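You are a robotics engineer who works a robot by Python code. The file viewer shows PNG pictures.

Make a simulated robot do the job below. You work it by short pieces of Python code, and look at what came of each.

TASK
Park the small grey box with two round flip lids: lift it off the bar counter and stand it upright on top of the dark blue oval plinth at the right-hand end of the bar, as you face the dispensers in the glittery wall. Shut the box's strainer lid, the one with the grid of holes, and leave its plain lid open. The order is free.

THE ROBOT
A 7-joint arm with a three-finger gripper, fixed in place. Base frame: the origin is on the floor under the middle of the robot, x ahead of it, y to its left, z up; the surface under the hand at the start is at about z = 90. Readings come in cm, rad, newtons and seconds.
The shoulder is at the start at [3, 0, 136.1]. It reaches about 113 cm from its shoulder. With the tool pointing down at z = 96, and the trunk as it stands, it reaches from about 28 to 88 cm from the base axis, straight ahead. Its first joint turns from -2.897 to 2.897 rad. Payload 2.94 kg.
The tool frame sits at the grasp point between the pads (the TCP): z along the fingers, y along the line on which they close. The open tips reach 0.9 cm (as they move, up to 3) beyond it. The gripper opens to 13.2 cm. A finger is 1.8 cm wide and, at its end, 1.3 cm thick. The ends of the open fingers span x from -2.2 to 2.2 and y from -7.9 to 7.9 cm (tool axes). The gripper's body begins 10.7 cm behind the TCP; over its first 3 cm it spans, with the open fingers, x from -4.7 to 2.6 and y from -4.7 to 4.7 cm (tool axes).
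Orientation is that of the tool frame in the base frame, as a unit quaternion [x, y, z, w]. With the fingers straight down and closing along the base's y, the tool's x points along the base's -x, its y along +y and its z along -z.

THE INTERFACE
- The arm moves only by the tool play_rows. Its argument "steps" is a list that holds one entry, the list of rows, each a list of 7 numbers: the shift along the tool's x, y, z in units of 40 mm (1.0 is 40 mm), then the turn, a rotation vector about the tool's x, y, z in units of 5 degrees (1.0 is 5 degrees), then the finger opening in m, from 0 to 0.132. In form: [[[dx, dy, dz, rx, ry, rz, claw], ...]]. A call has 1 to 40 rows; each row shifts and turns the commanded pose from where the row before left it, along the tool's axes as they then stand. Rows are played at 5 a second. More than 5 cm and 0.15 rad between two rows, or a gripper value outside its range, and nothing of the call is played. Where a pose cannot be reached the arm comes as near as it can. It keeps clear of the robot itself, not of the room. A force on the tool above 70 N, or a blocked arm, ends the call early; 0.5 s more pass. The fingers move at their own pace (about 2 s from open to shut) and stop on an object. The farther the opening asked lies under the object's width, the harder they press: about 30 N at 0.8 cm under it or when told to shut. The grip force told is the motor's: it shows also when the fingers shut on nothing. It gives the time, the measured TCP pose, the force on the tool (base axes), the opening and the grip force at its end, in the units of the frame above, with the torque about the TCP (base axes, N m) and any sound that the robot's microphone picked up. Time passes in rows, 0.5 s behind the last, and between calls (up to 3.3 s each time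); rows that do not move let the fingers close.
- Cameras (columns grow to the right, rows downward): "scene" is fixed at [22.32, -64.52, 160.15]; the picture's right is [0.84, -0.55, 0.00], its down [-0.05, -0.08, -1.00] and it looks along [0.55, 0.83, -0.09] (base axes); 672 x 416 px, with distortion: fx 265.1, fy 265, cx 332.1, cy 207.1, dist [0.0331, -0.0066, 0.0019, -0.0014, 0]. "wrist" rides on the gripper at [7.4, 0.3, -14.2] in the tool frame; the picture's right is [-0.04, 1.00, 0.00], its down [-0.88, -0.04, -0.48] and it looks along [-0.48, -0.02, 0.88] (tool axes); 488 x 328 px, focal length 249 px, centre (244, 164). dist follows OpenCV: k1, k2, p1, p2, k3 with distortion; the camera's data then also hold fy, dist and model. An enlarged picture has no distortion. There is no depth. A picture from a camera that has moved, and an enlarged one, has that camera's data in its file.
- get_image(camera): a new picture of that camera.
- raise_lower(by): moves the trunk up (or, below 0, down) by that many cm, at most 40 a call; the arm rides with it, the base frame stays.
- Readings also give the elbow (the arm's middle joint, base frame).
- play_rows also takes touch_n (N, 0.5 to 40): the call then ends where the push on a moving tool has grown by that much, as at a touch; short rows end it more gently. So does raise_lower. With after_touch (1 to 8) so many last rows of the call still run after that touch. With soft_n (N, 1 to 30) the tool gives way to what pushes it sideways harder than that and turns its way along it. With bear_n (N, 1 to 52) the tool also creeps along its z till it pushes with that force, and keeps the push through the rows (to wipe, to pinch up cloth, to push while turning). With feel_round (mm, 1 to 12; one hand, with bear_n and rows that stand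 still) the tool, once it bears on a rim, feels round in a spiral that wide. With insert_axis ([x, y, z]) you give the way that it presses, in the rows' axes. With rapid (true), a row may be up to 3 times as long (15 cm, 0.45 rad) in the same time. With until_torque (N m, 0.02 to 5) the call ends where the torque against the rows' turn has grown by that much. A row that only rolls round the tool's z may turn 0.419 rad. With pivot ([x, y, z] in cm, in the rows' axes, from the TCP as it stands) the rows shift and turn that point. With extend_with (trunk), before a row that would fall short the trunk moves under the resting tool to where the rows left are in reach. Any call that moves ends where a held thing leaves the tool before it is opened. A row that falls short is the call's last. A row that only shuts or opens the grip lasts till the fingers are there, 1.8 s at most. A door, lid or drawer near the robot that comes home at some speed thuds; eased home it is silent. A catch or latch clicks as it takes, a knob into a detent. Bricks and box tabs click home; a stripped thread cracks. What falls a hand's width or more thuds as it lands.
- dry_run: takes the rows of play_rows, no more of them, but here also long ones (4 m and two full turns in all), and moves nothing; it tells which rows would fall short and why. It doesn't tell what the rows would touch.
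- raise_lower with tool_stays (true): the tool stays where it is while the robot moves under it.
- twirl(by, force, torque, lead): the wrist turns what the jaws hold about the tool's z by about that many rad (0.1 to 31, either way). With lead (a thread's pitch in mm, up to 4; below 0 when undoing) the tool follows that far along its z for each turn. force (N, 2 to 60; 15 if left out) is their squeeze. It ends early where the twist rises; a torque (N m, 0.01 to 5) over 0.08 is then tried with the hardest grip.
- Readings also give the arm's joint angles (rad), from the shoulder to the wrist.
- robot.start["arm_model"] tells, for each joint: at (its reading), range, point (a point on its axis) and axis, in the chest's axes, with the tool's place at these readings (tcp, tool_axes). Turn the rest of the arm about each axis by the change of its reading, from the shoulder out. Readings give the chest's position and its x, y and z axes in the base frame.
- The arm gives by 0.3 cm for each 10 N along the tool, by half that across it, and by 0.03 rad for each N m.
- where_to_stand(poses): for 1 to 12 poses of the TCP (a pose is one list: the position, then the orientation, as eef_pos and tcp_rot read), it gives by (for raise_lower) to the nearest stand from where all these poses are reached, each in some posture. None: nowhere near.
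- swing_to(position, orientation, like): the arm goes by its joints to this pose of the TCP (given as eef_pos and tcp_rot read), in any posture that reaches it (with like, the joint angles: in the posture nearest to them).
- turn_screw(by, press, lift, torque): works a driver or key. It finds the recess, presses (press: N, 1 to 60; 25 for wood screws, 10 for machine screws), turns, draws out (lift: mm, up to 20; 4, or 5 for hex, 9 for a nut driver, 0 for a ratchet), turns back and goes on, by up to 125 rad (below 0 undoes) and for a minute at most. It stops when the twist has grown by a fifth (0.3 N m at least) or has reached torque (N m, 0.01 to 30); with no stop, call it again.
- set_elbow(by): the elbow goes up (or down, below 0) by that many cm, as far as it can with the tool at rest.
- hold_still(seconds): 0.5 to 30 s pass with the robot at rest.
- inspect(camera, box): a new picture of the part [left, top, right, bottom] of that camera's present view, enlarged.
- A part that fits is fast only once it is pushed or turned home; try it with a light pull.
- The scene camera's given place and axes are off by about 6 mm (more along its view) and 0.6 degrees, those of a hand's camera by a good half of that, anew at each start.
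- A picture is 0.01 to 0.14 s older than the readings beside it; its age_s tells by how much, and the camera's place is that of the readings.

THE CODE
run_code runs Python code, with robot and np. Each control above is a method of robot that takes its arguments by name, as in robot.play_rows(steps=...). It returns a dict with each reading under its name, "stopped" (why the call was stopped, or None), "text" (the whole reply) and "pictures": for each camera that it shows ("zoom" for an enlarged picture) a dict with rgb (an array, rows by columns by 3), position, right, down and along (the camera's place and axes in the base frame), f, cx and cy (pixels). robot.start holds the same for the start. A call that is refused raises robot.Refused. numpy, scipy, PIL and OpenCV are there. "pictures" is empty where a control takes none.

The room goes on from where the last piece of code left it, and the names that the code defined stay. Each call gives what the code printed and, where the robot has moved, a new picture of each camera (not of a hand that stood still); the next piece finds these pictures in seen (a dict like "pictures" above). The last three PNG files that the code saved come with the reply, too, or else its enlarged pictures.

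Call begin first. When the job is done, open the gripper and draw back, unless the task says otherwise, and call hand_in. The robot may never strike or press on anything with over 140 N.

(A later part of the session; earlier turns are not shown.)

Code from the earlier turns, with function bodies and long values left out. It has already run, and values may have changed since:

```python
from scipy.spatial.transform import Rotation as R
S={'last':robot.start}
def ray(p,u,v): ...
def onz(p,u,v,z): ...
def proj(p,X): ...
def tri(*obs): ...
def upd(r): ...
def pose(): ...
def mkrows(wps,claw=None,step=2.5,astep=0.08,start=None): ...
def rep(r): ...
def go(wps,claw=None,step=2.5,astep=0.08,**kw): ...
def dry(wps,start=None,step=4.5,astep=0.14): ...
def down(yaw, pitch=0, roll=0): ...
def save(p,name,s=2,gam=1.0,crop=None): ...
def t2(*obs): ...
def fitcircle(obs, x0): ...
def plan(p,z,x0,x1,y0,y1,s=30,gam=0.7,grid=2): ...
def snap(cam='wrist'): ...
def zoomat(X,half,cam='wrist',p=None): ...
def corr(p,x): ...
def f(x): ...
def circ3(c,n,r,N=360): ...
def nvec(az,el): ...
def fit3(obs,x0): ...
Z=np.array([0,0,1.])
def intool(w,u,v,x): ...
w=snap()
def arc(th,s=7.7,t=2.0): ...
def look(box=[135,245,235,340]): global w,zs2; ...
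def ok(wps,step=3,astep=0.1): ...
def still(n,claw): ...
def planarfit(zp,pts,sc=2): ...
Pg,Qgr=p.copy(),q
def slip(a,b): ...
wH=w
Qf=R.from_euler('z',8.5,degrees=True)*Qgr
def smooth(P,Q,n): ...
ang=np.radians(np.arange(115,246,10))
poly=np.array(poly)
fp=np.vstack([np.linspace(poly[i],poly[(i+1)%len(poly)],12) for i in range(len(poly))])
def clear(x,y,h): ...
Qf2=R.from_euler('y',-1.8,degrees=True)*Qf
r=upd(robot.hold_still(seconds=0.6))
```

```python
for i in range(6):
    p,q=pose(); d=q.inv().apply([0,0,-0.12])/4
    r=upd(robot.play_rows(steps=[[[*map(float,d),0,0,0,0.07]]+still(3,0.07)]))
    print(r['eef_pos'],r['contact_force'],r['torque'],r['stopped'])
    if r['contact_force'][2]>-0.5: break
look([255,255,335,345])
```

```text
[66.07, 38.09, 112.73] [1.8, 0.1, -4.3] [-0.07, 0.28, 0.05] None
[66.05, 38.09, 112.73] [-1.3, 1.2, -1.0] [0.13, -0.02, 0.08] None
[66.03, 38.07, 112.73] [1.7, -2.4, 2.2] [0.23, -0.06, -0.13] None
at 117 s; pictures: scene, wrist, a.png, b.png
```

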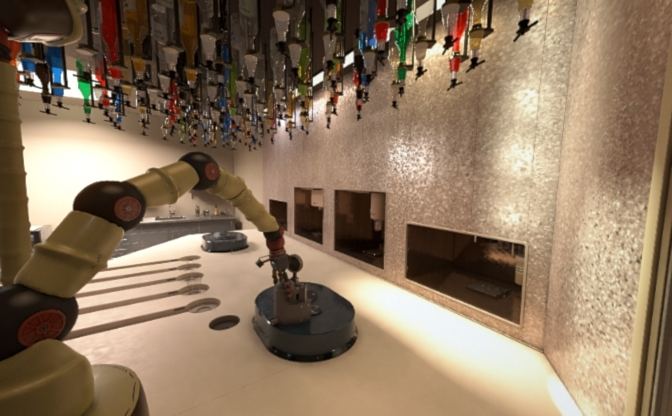

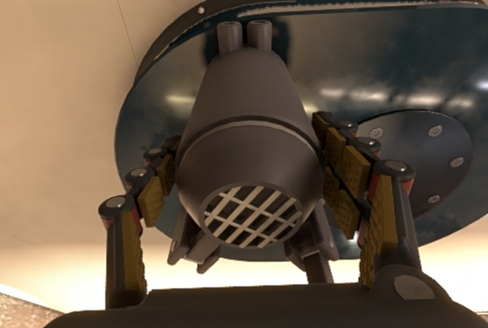

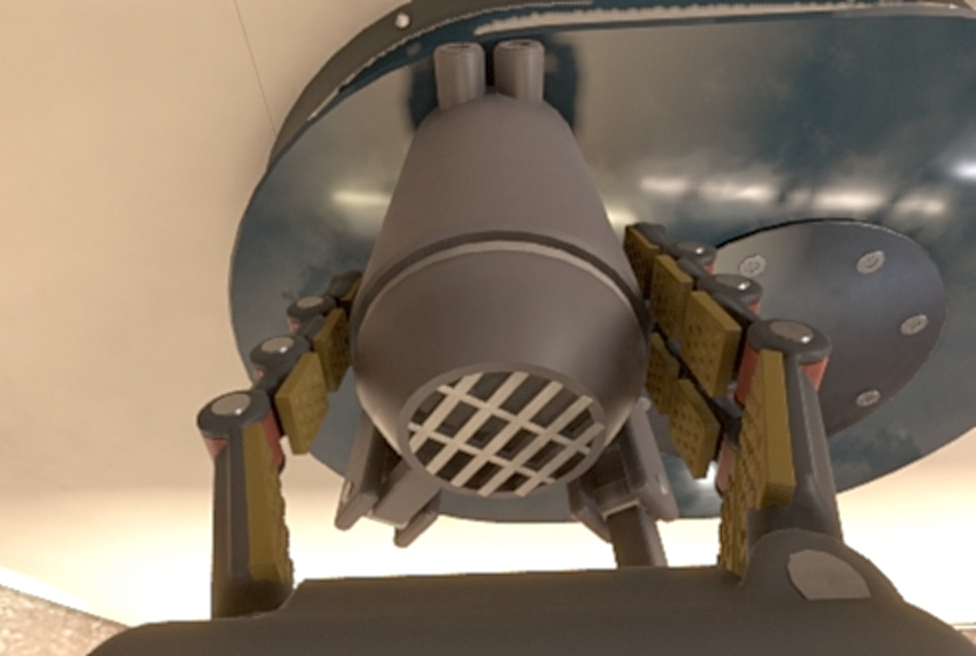

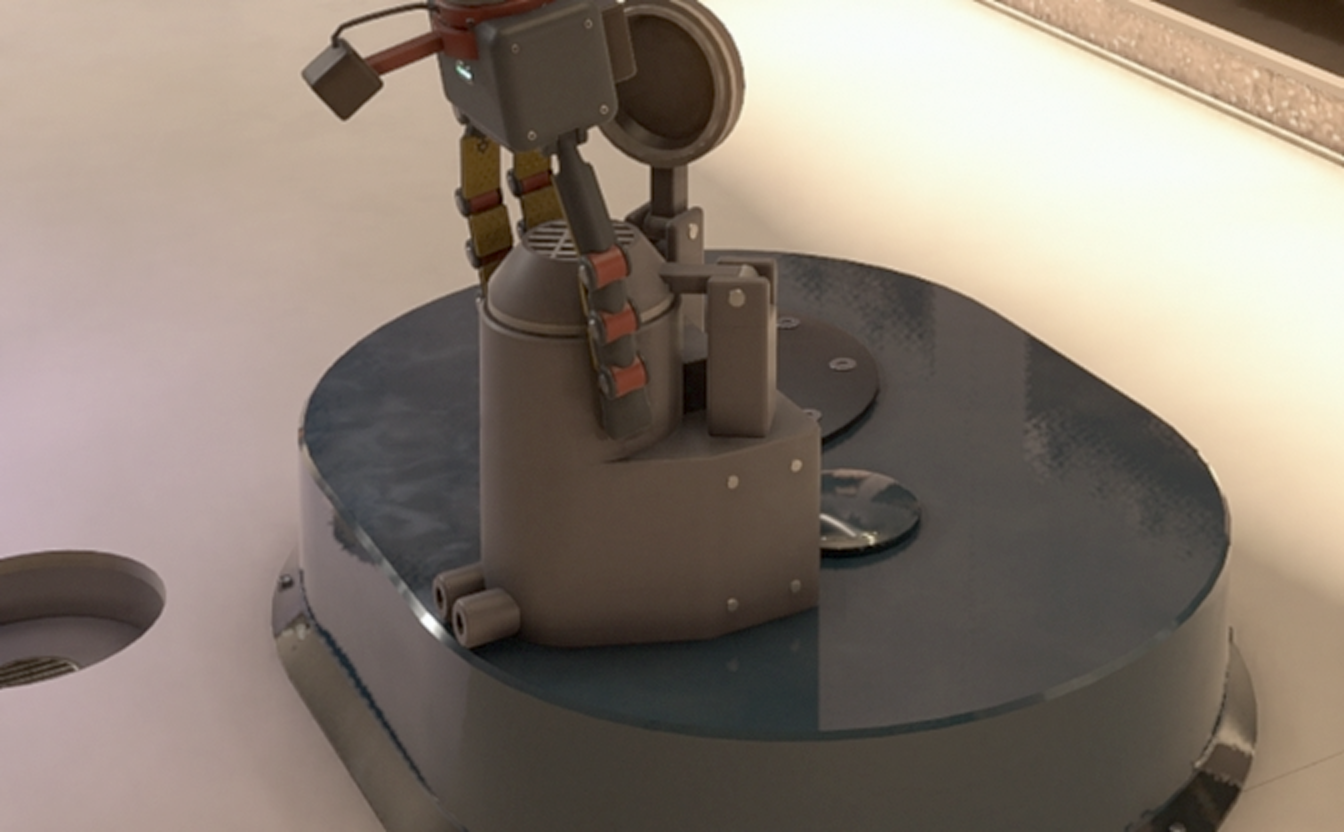

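```python
r=upd(robot.play_rows(steps=[still(2,0.084)+still(2,0.089)+still(2,0.095)+still(4,0.112)])); rep(r); S['claw']=0.112
p,q=pose()
r=go([(p+[-2.5,0,2.5],q),(p+[-5,0,9],q)],step=0.8,touch_n=4)
if not r['stopped']:
    r=go([(p+[-5,0,20],down(0,5))],step=1.5,claw=0.132)
look([255,250,335,345])
```

```text
t 121.5 pos [65.73, 37.99, 112.84] rot [0.002, 0.996, -0.003, 0.09] F [0.1, 0.5, 0.0] T [0.0, -0.02, 0.01] w 11.09 g 0.0 stop None
   j [-0.583, 0.62, 0.379, 1.265, -0.155, 0.731, 0.695] elbow [31.31, 18.7, 163.12] trunk [-42.4, 11.6] []
t 126.2 pos [61.05, 38.08, 121.43] rot [-0.003, 0.996, -0.002, 0.086] F [-0.7, 0.6, 0.5] T [0.01, -0.02, -0.01] w 11.09 g 0.0 stop None
   j [-0.62, 0.443, 0.365, 1.375, -0.138, 0.819, 0.702] elbow [26.31, 16.63, 168.81] trunk [-42.4, 11.6] []
t 128.2 pos [60.68, 38.17, 132.95] rot [0.001, 0.999, -0.001, 0.041] F [0.4, -0.5, -0.2] T [0.01, -0.01, 0.01] w 13.21 g 0.1 stop None
   j [-0.602, 0.426, 0.246, 1.269, -0.051, 1.127, 0.625] elbow [24.94, 15.17, 171.17] trunk [-42.4, 11.6] []
at 128 s; pictures: scene, wrist, a.png, b.png
```

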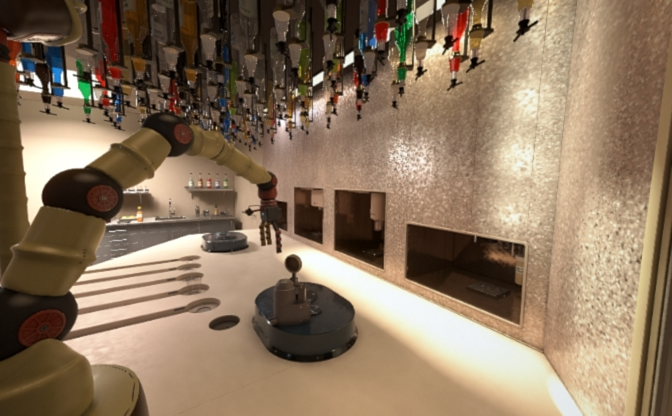

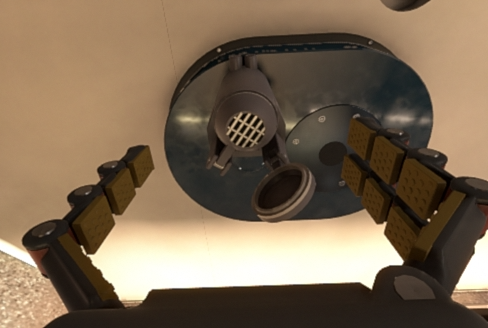

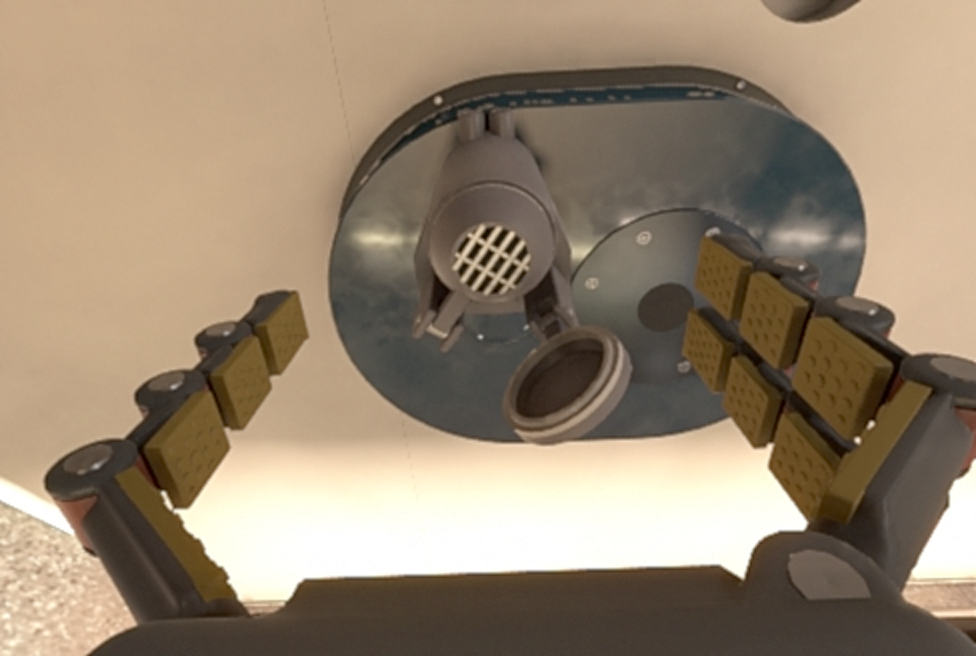

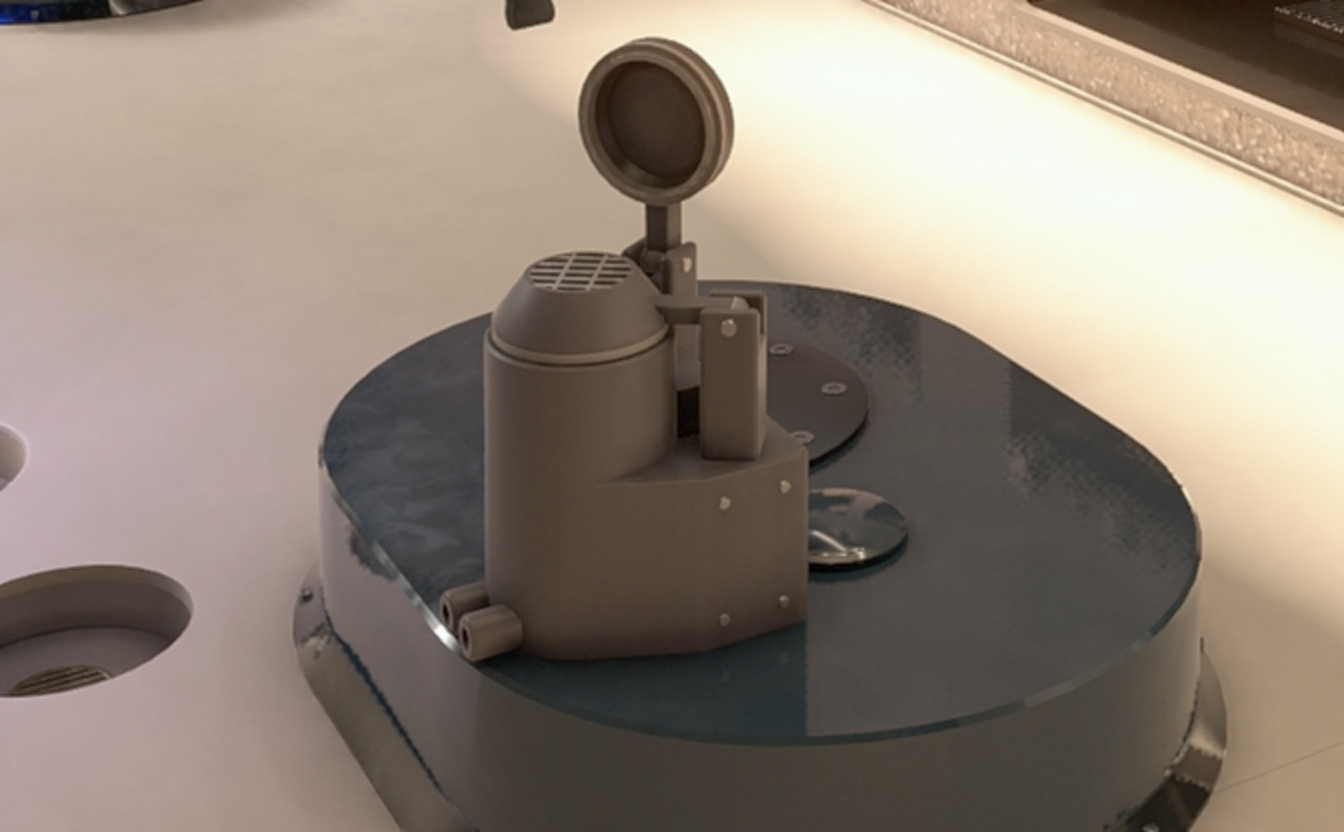

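```python
save(robot.inspect(camera='scene',box=[268,270,312,298])['pictures']['zoom'],'c.png',2,0.55)
Qv=down(55,40); C2=np.array([65.9,38.1,114.]); h=np.array([np.cos(np.radians(55)),np.sin(np.radians(55)),0])
Pv=C2-h*14+Z*5
wps=[(np.array([55,26,132.]),down(40,20)),(Pv,Qv)]
if ok(wps,step=3,astep=0.12):
    r=go(wps,step=2,astep=0.07)
    wv,zv=zoomat(C2+[1,0,0],50); save(zv,'a.png',3,0.6)
```

```text
every row is in reach
t 132.2 pos [58.1, 26.5, 118.86] rot [-0.434, 0.833, 0.157, 0.305] F [0.3, 0.2, 0.1] T [0.03, 0.0, -0.03] w 13.21 g 0.0 stop None
   j [-0.265, -0.195, 1.121, 1.499, 1.278, 0.443, -1.813] elbow [18.15, 3.98, 168.01] trunk [-42.4, 11.6] []
at 132 s; pictures: scene, wrist, c.png, a.png
```

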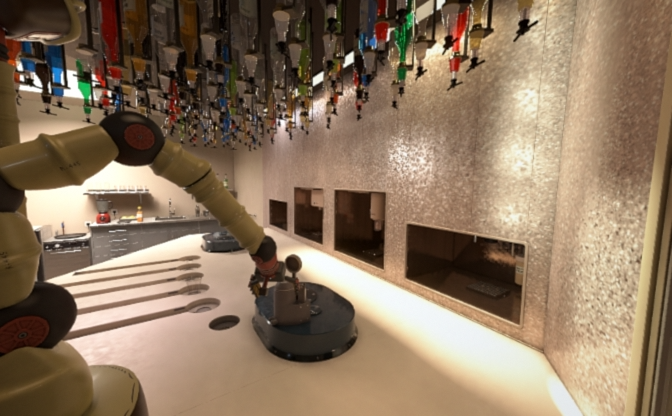

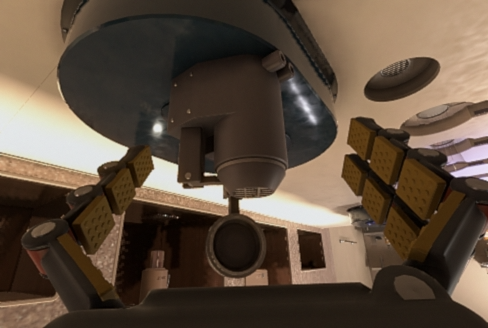

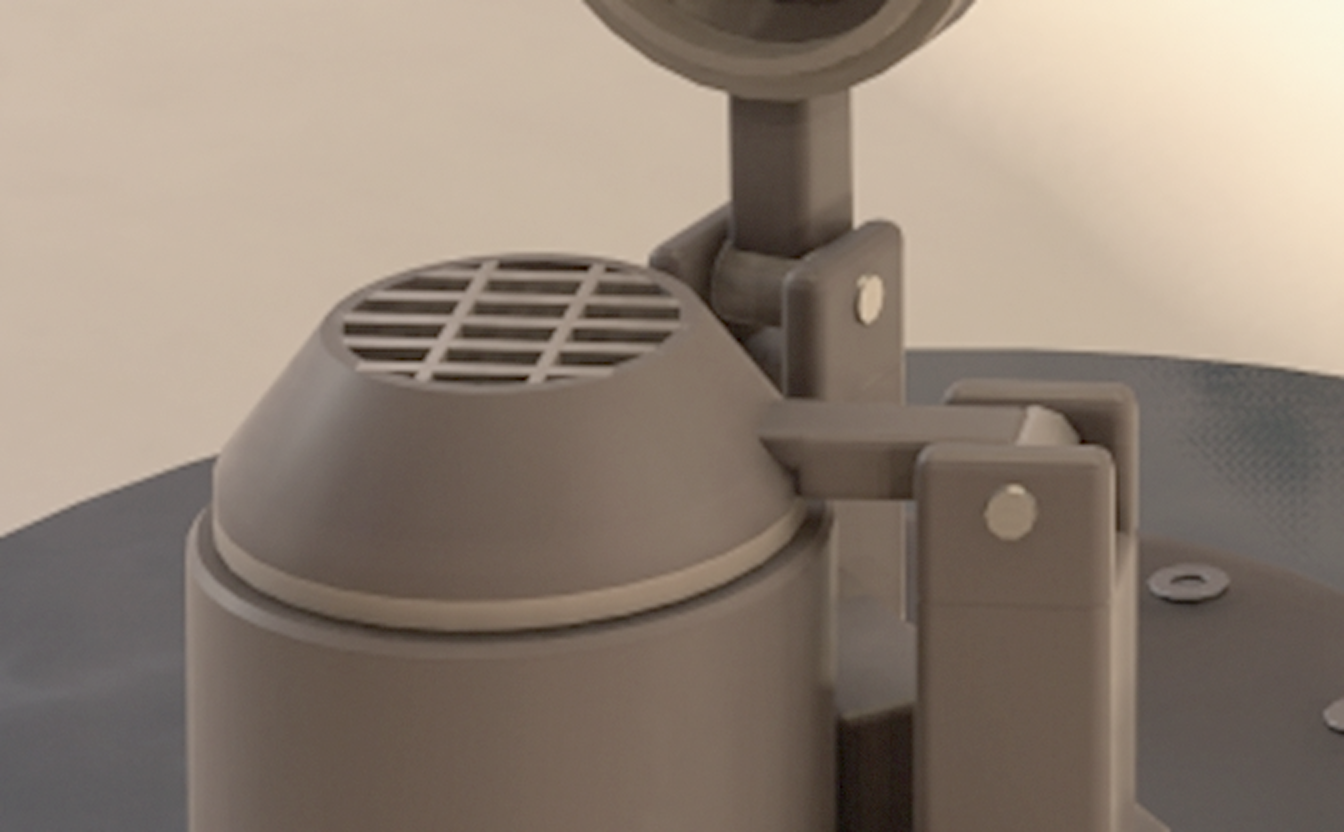

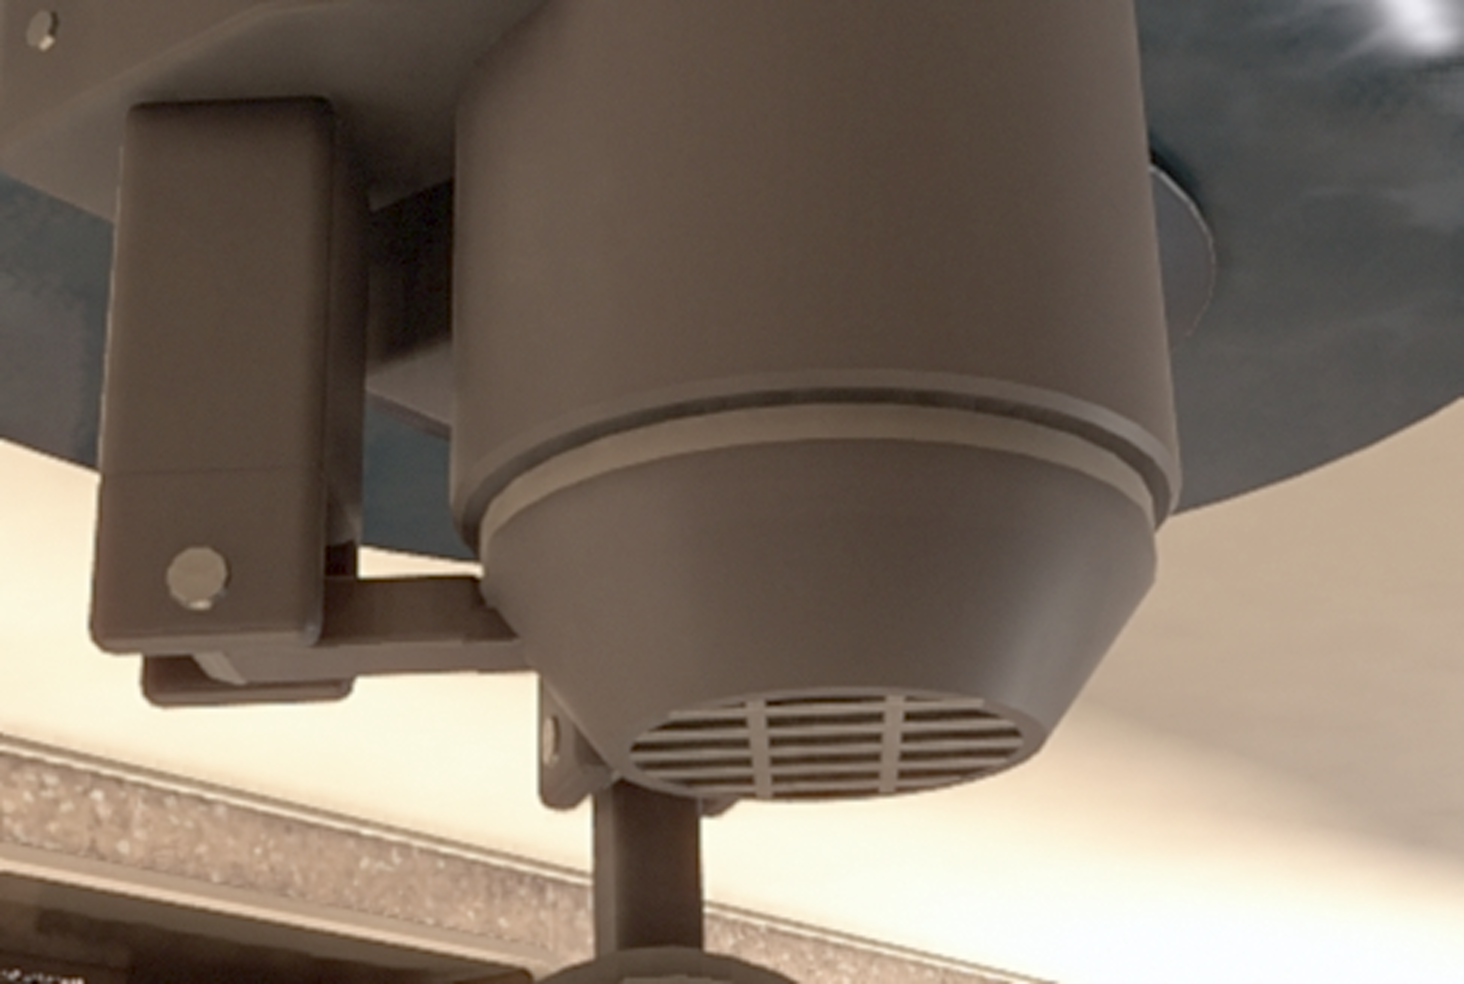

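```python
wps=[(np.array([56,20,132.]),down(50,15)),(np.array([75,24,131.]),down(85,0))]
if ok(wps,step=3,astep=0.12):
    r=go(wps,step=2,astep=0.07)
    wv,zv=zoomat([70,38,106],75); save(zv,'a.png',3,0.55)
wps=[(np.array([55,15,133.]),down(15,0))]
if ok(wps,step=3,astep=0.12):
    r=go(wps,step=2.5,astep=0.08)
r=upd(robot.hold_still(seconds=3)); rep(r)
save(robot.inspect(camera='scene',box=[150,225,370,375])['pictures']['zoom'],'b.png',2,0.7)
```

```text
every row is in reach
t 137.0 pos [75.19, 24.03, 130.86] rot [-0.675, 0.738, 0.0, -0.001] F [0.2, -0.3, -0.1] T [-0.02, 0.01, 0.02] w 13.21 g 0.0 stop None
   j [-0.318, 0.677, 0.211, 0.925, 0.002, 1.321, -1.162] elbow [35.26, 10.74, 164.17] trunk [-42.4, 11.6] []
every row is in reach
t 140.8 pos [54.92, 15.01, 133.02] rot [-0.13, 0.991, 0.002, -0.002] F [0.3, -0.6, 0.1] T [-0.02, 0.0, -0.02] w 13.21 g 0.1 stop None
   j [-0.278, 0.054, 0.426, 1.592, 0.005, 1.068, 0.014] elbow [17.79, 4.33, 176.16] trunk [-42.4, 11.6] []
t 143.8 pos [54.87, 14.98, 133.01] rot [-0.13, 0.991, 0.002, -0.001] F [0.1, 0.3, 0.0] T [0.0, 0.0, 0.03] w 13.21 g 0.1 stop None
   j [-0.278, 0.052, 0.426, 1.595, 0.005, 1.065, 0.014] elbow [17.62, 4.14, 176.44] trunk [-42.4, 11.6] []
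at 144 s; pictures: scene, wrist, a.png, b.png
```

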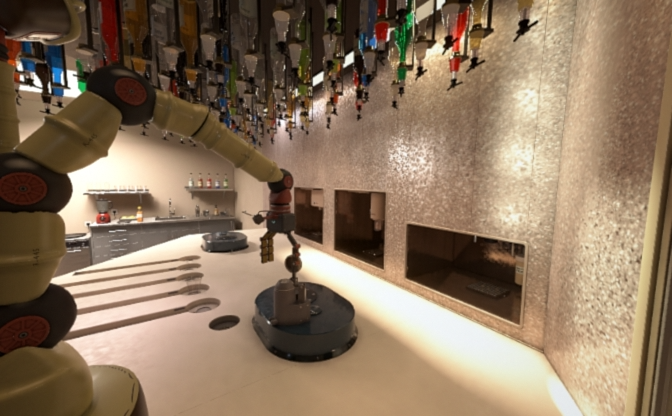

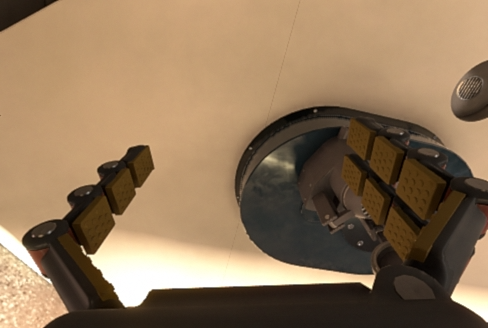

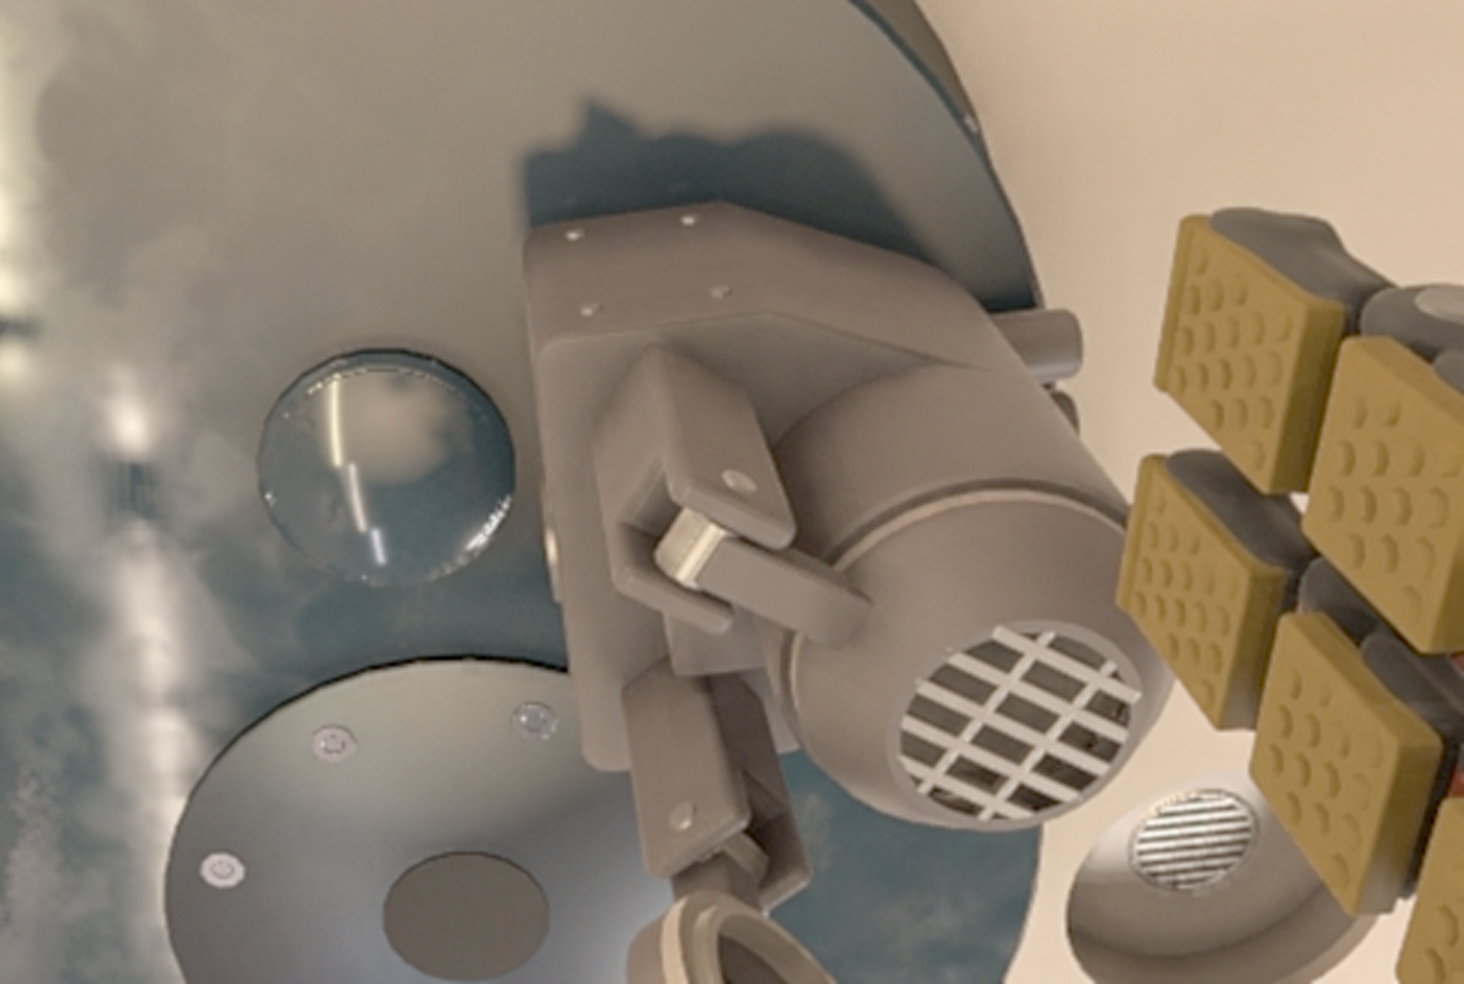

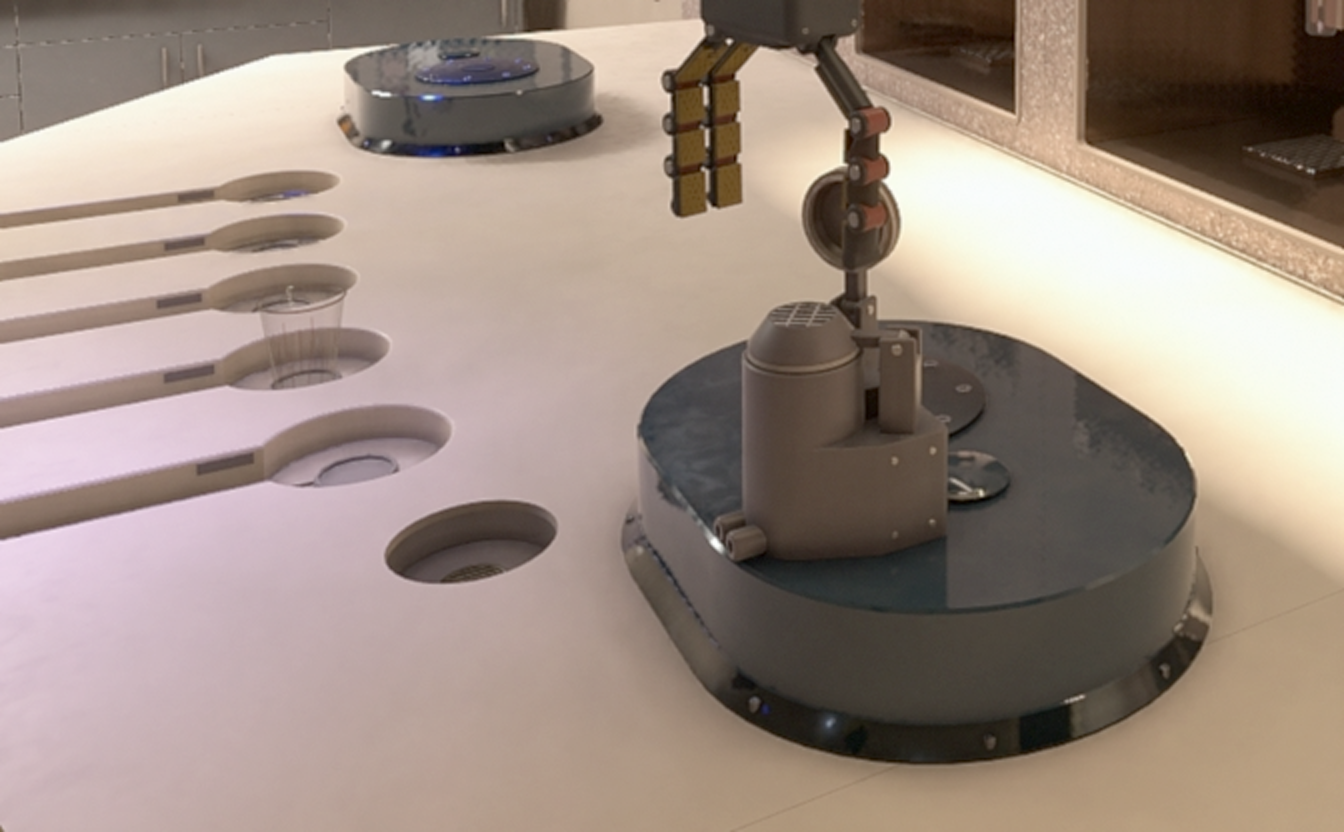

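Request:
hand_in()

```text
Handed in.
```

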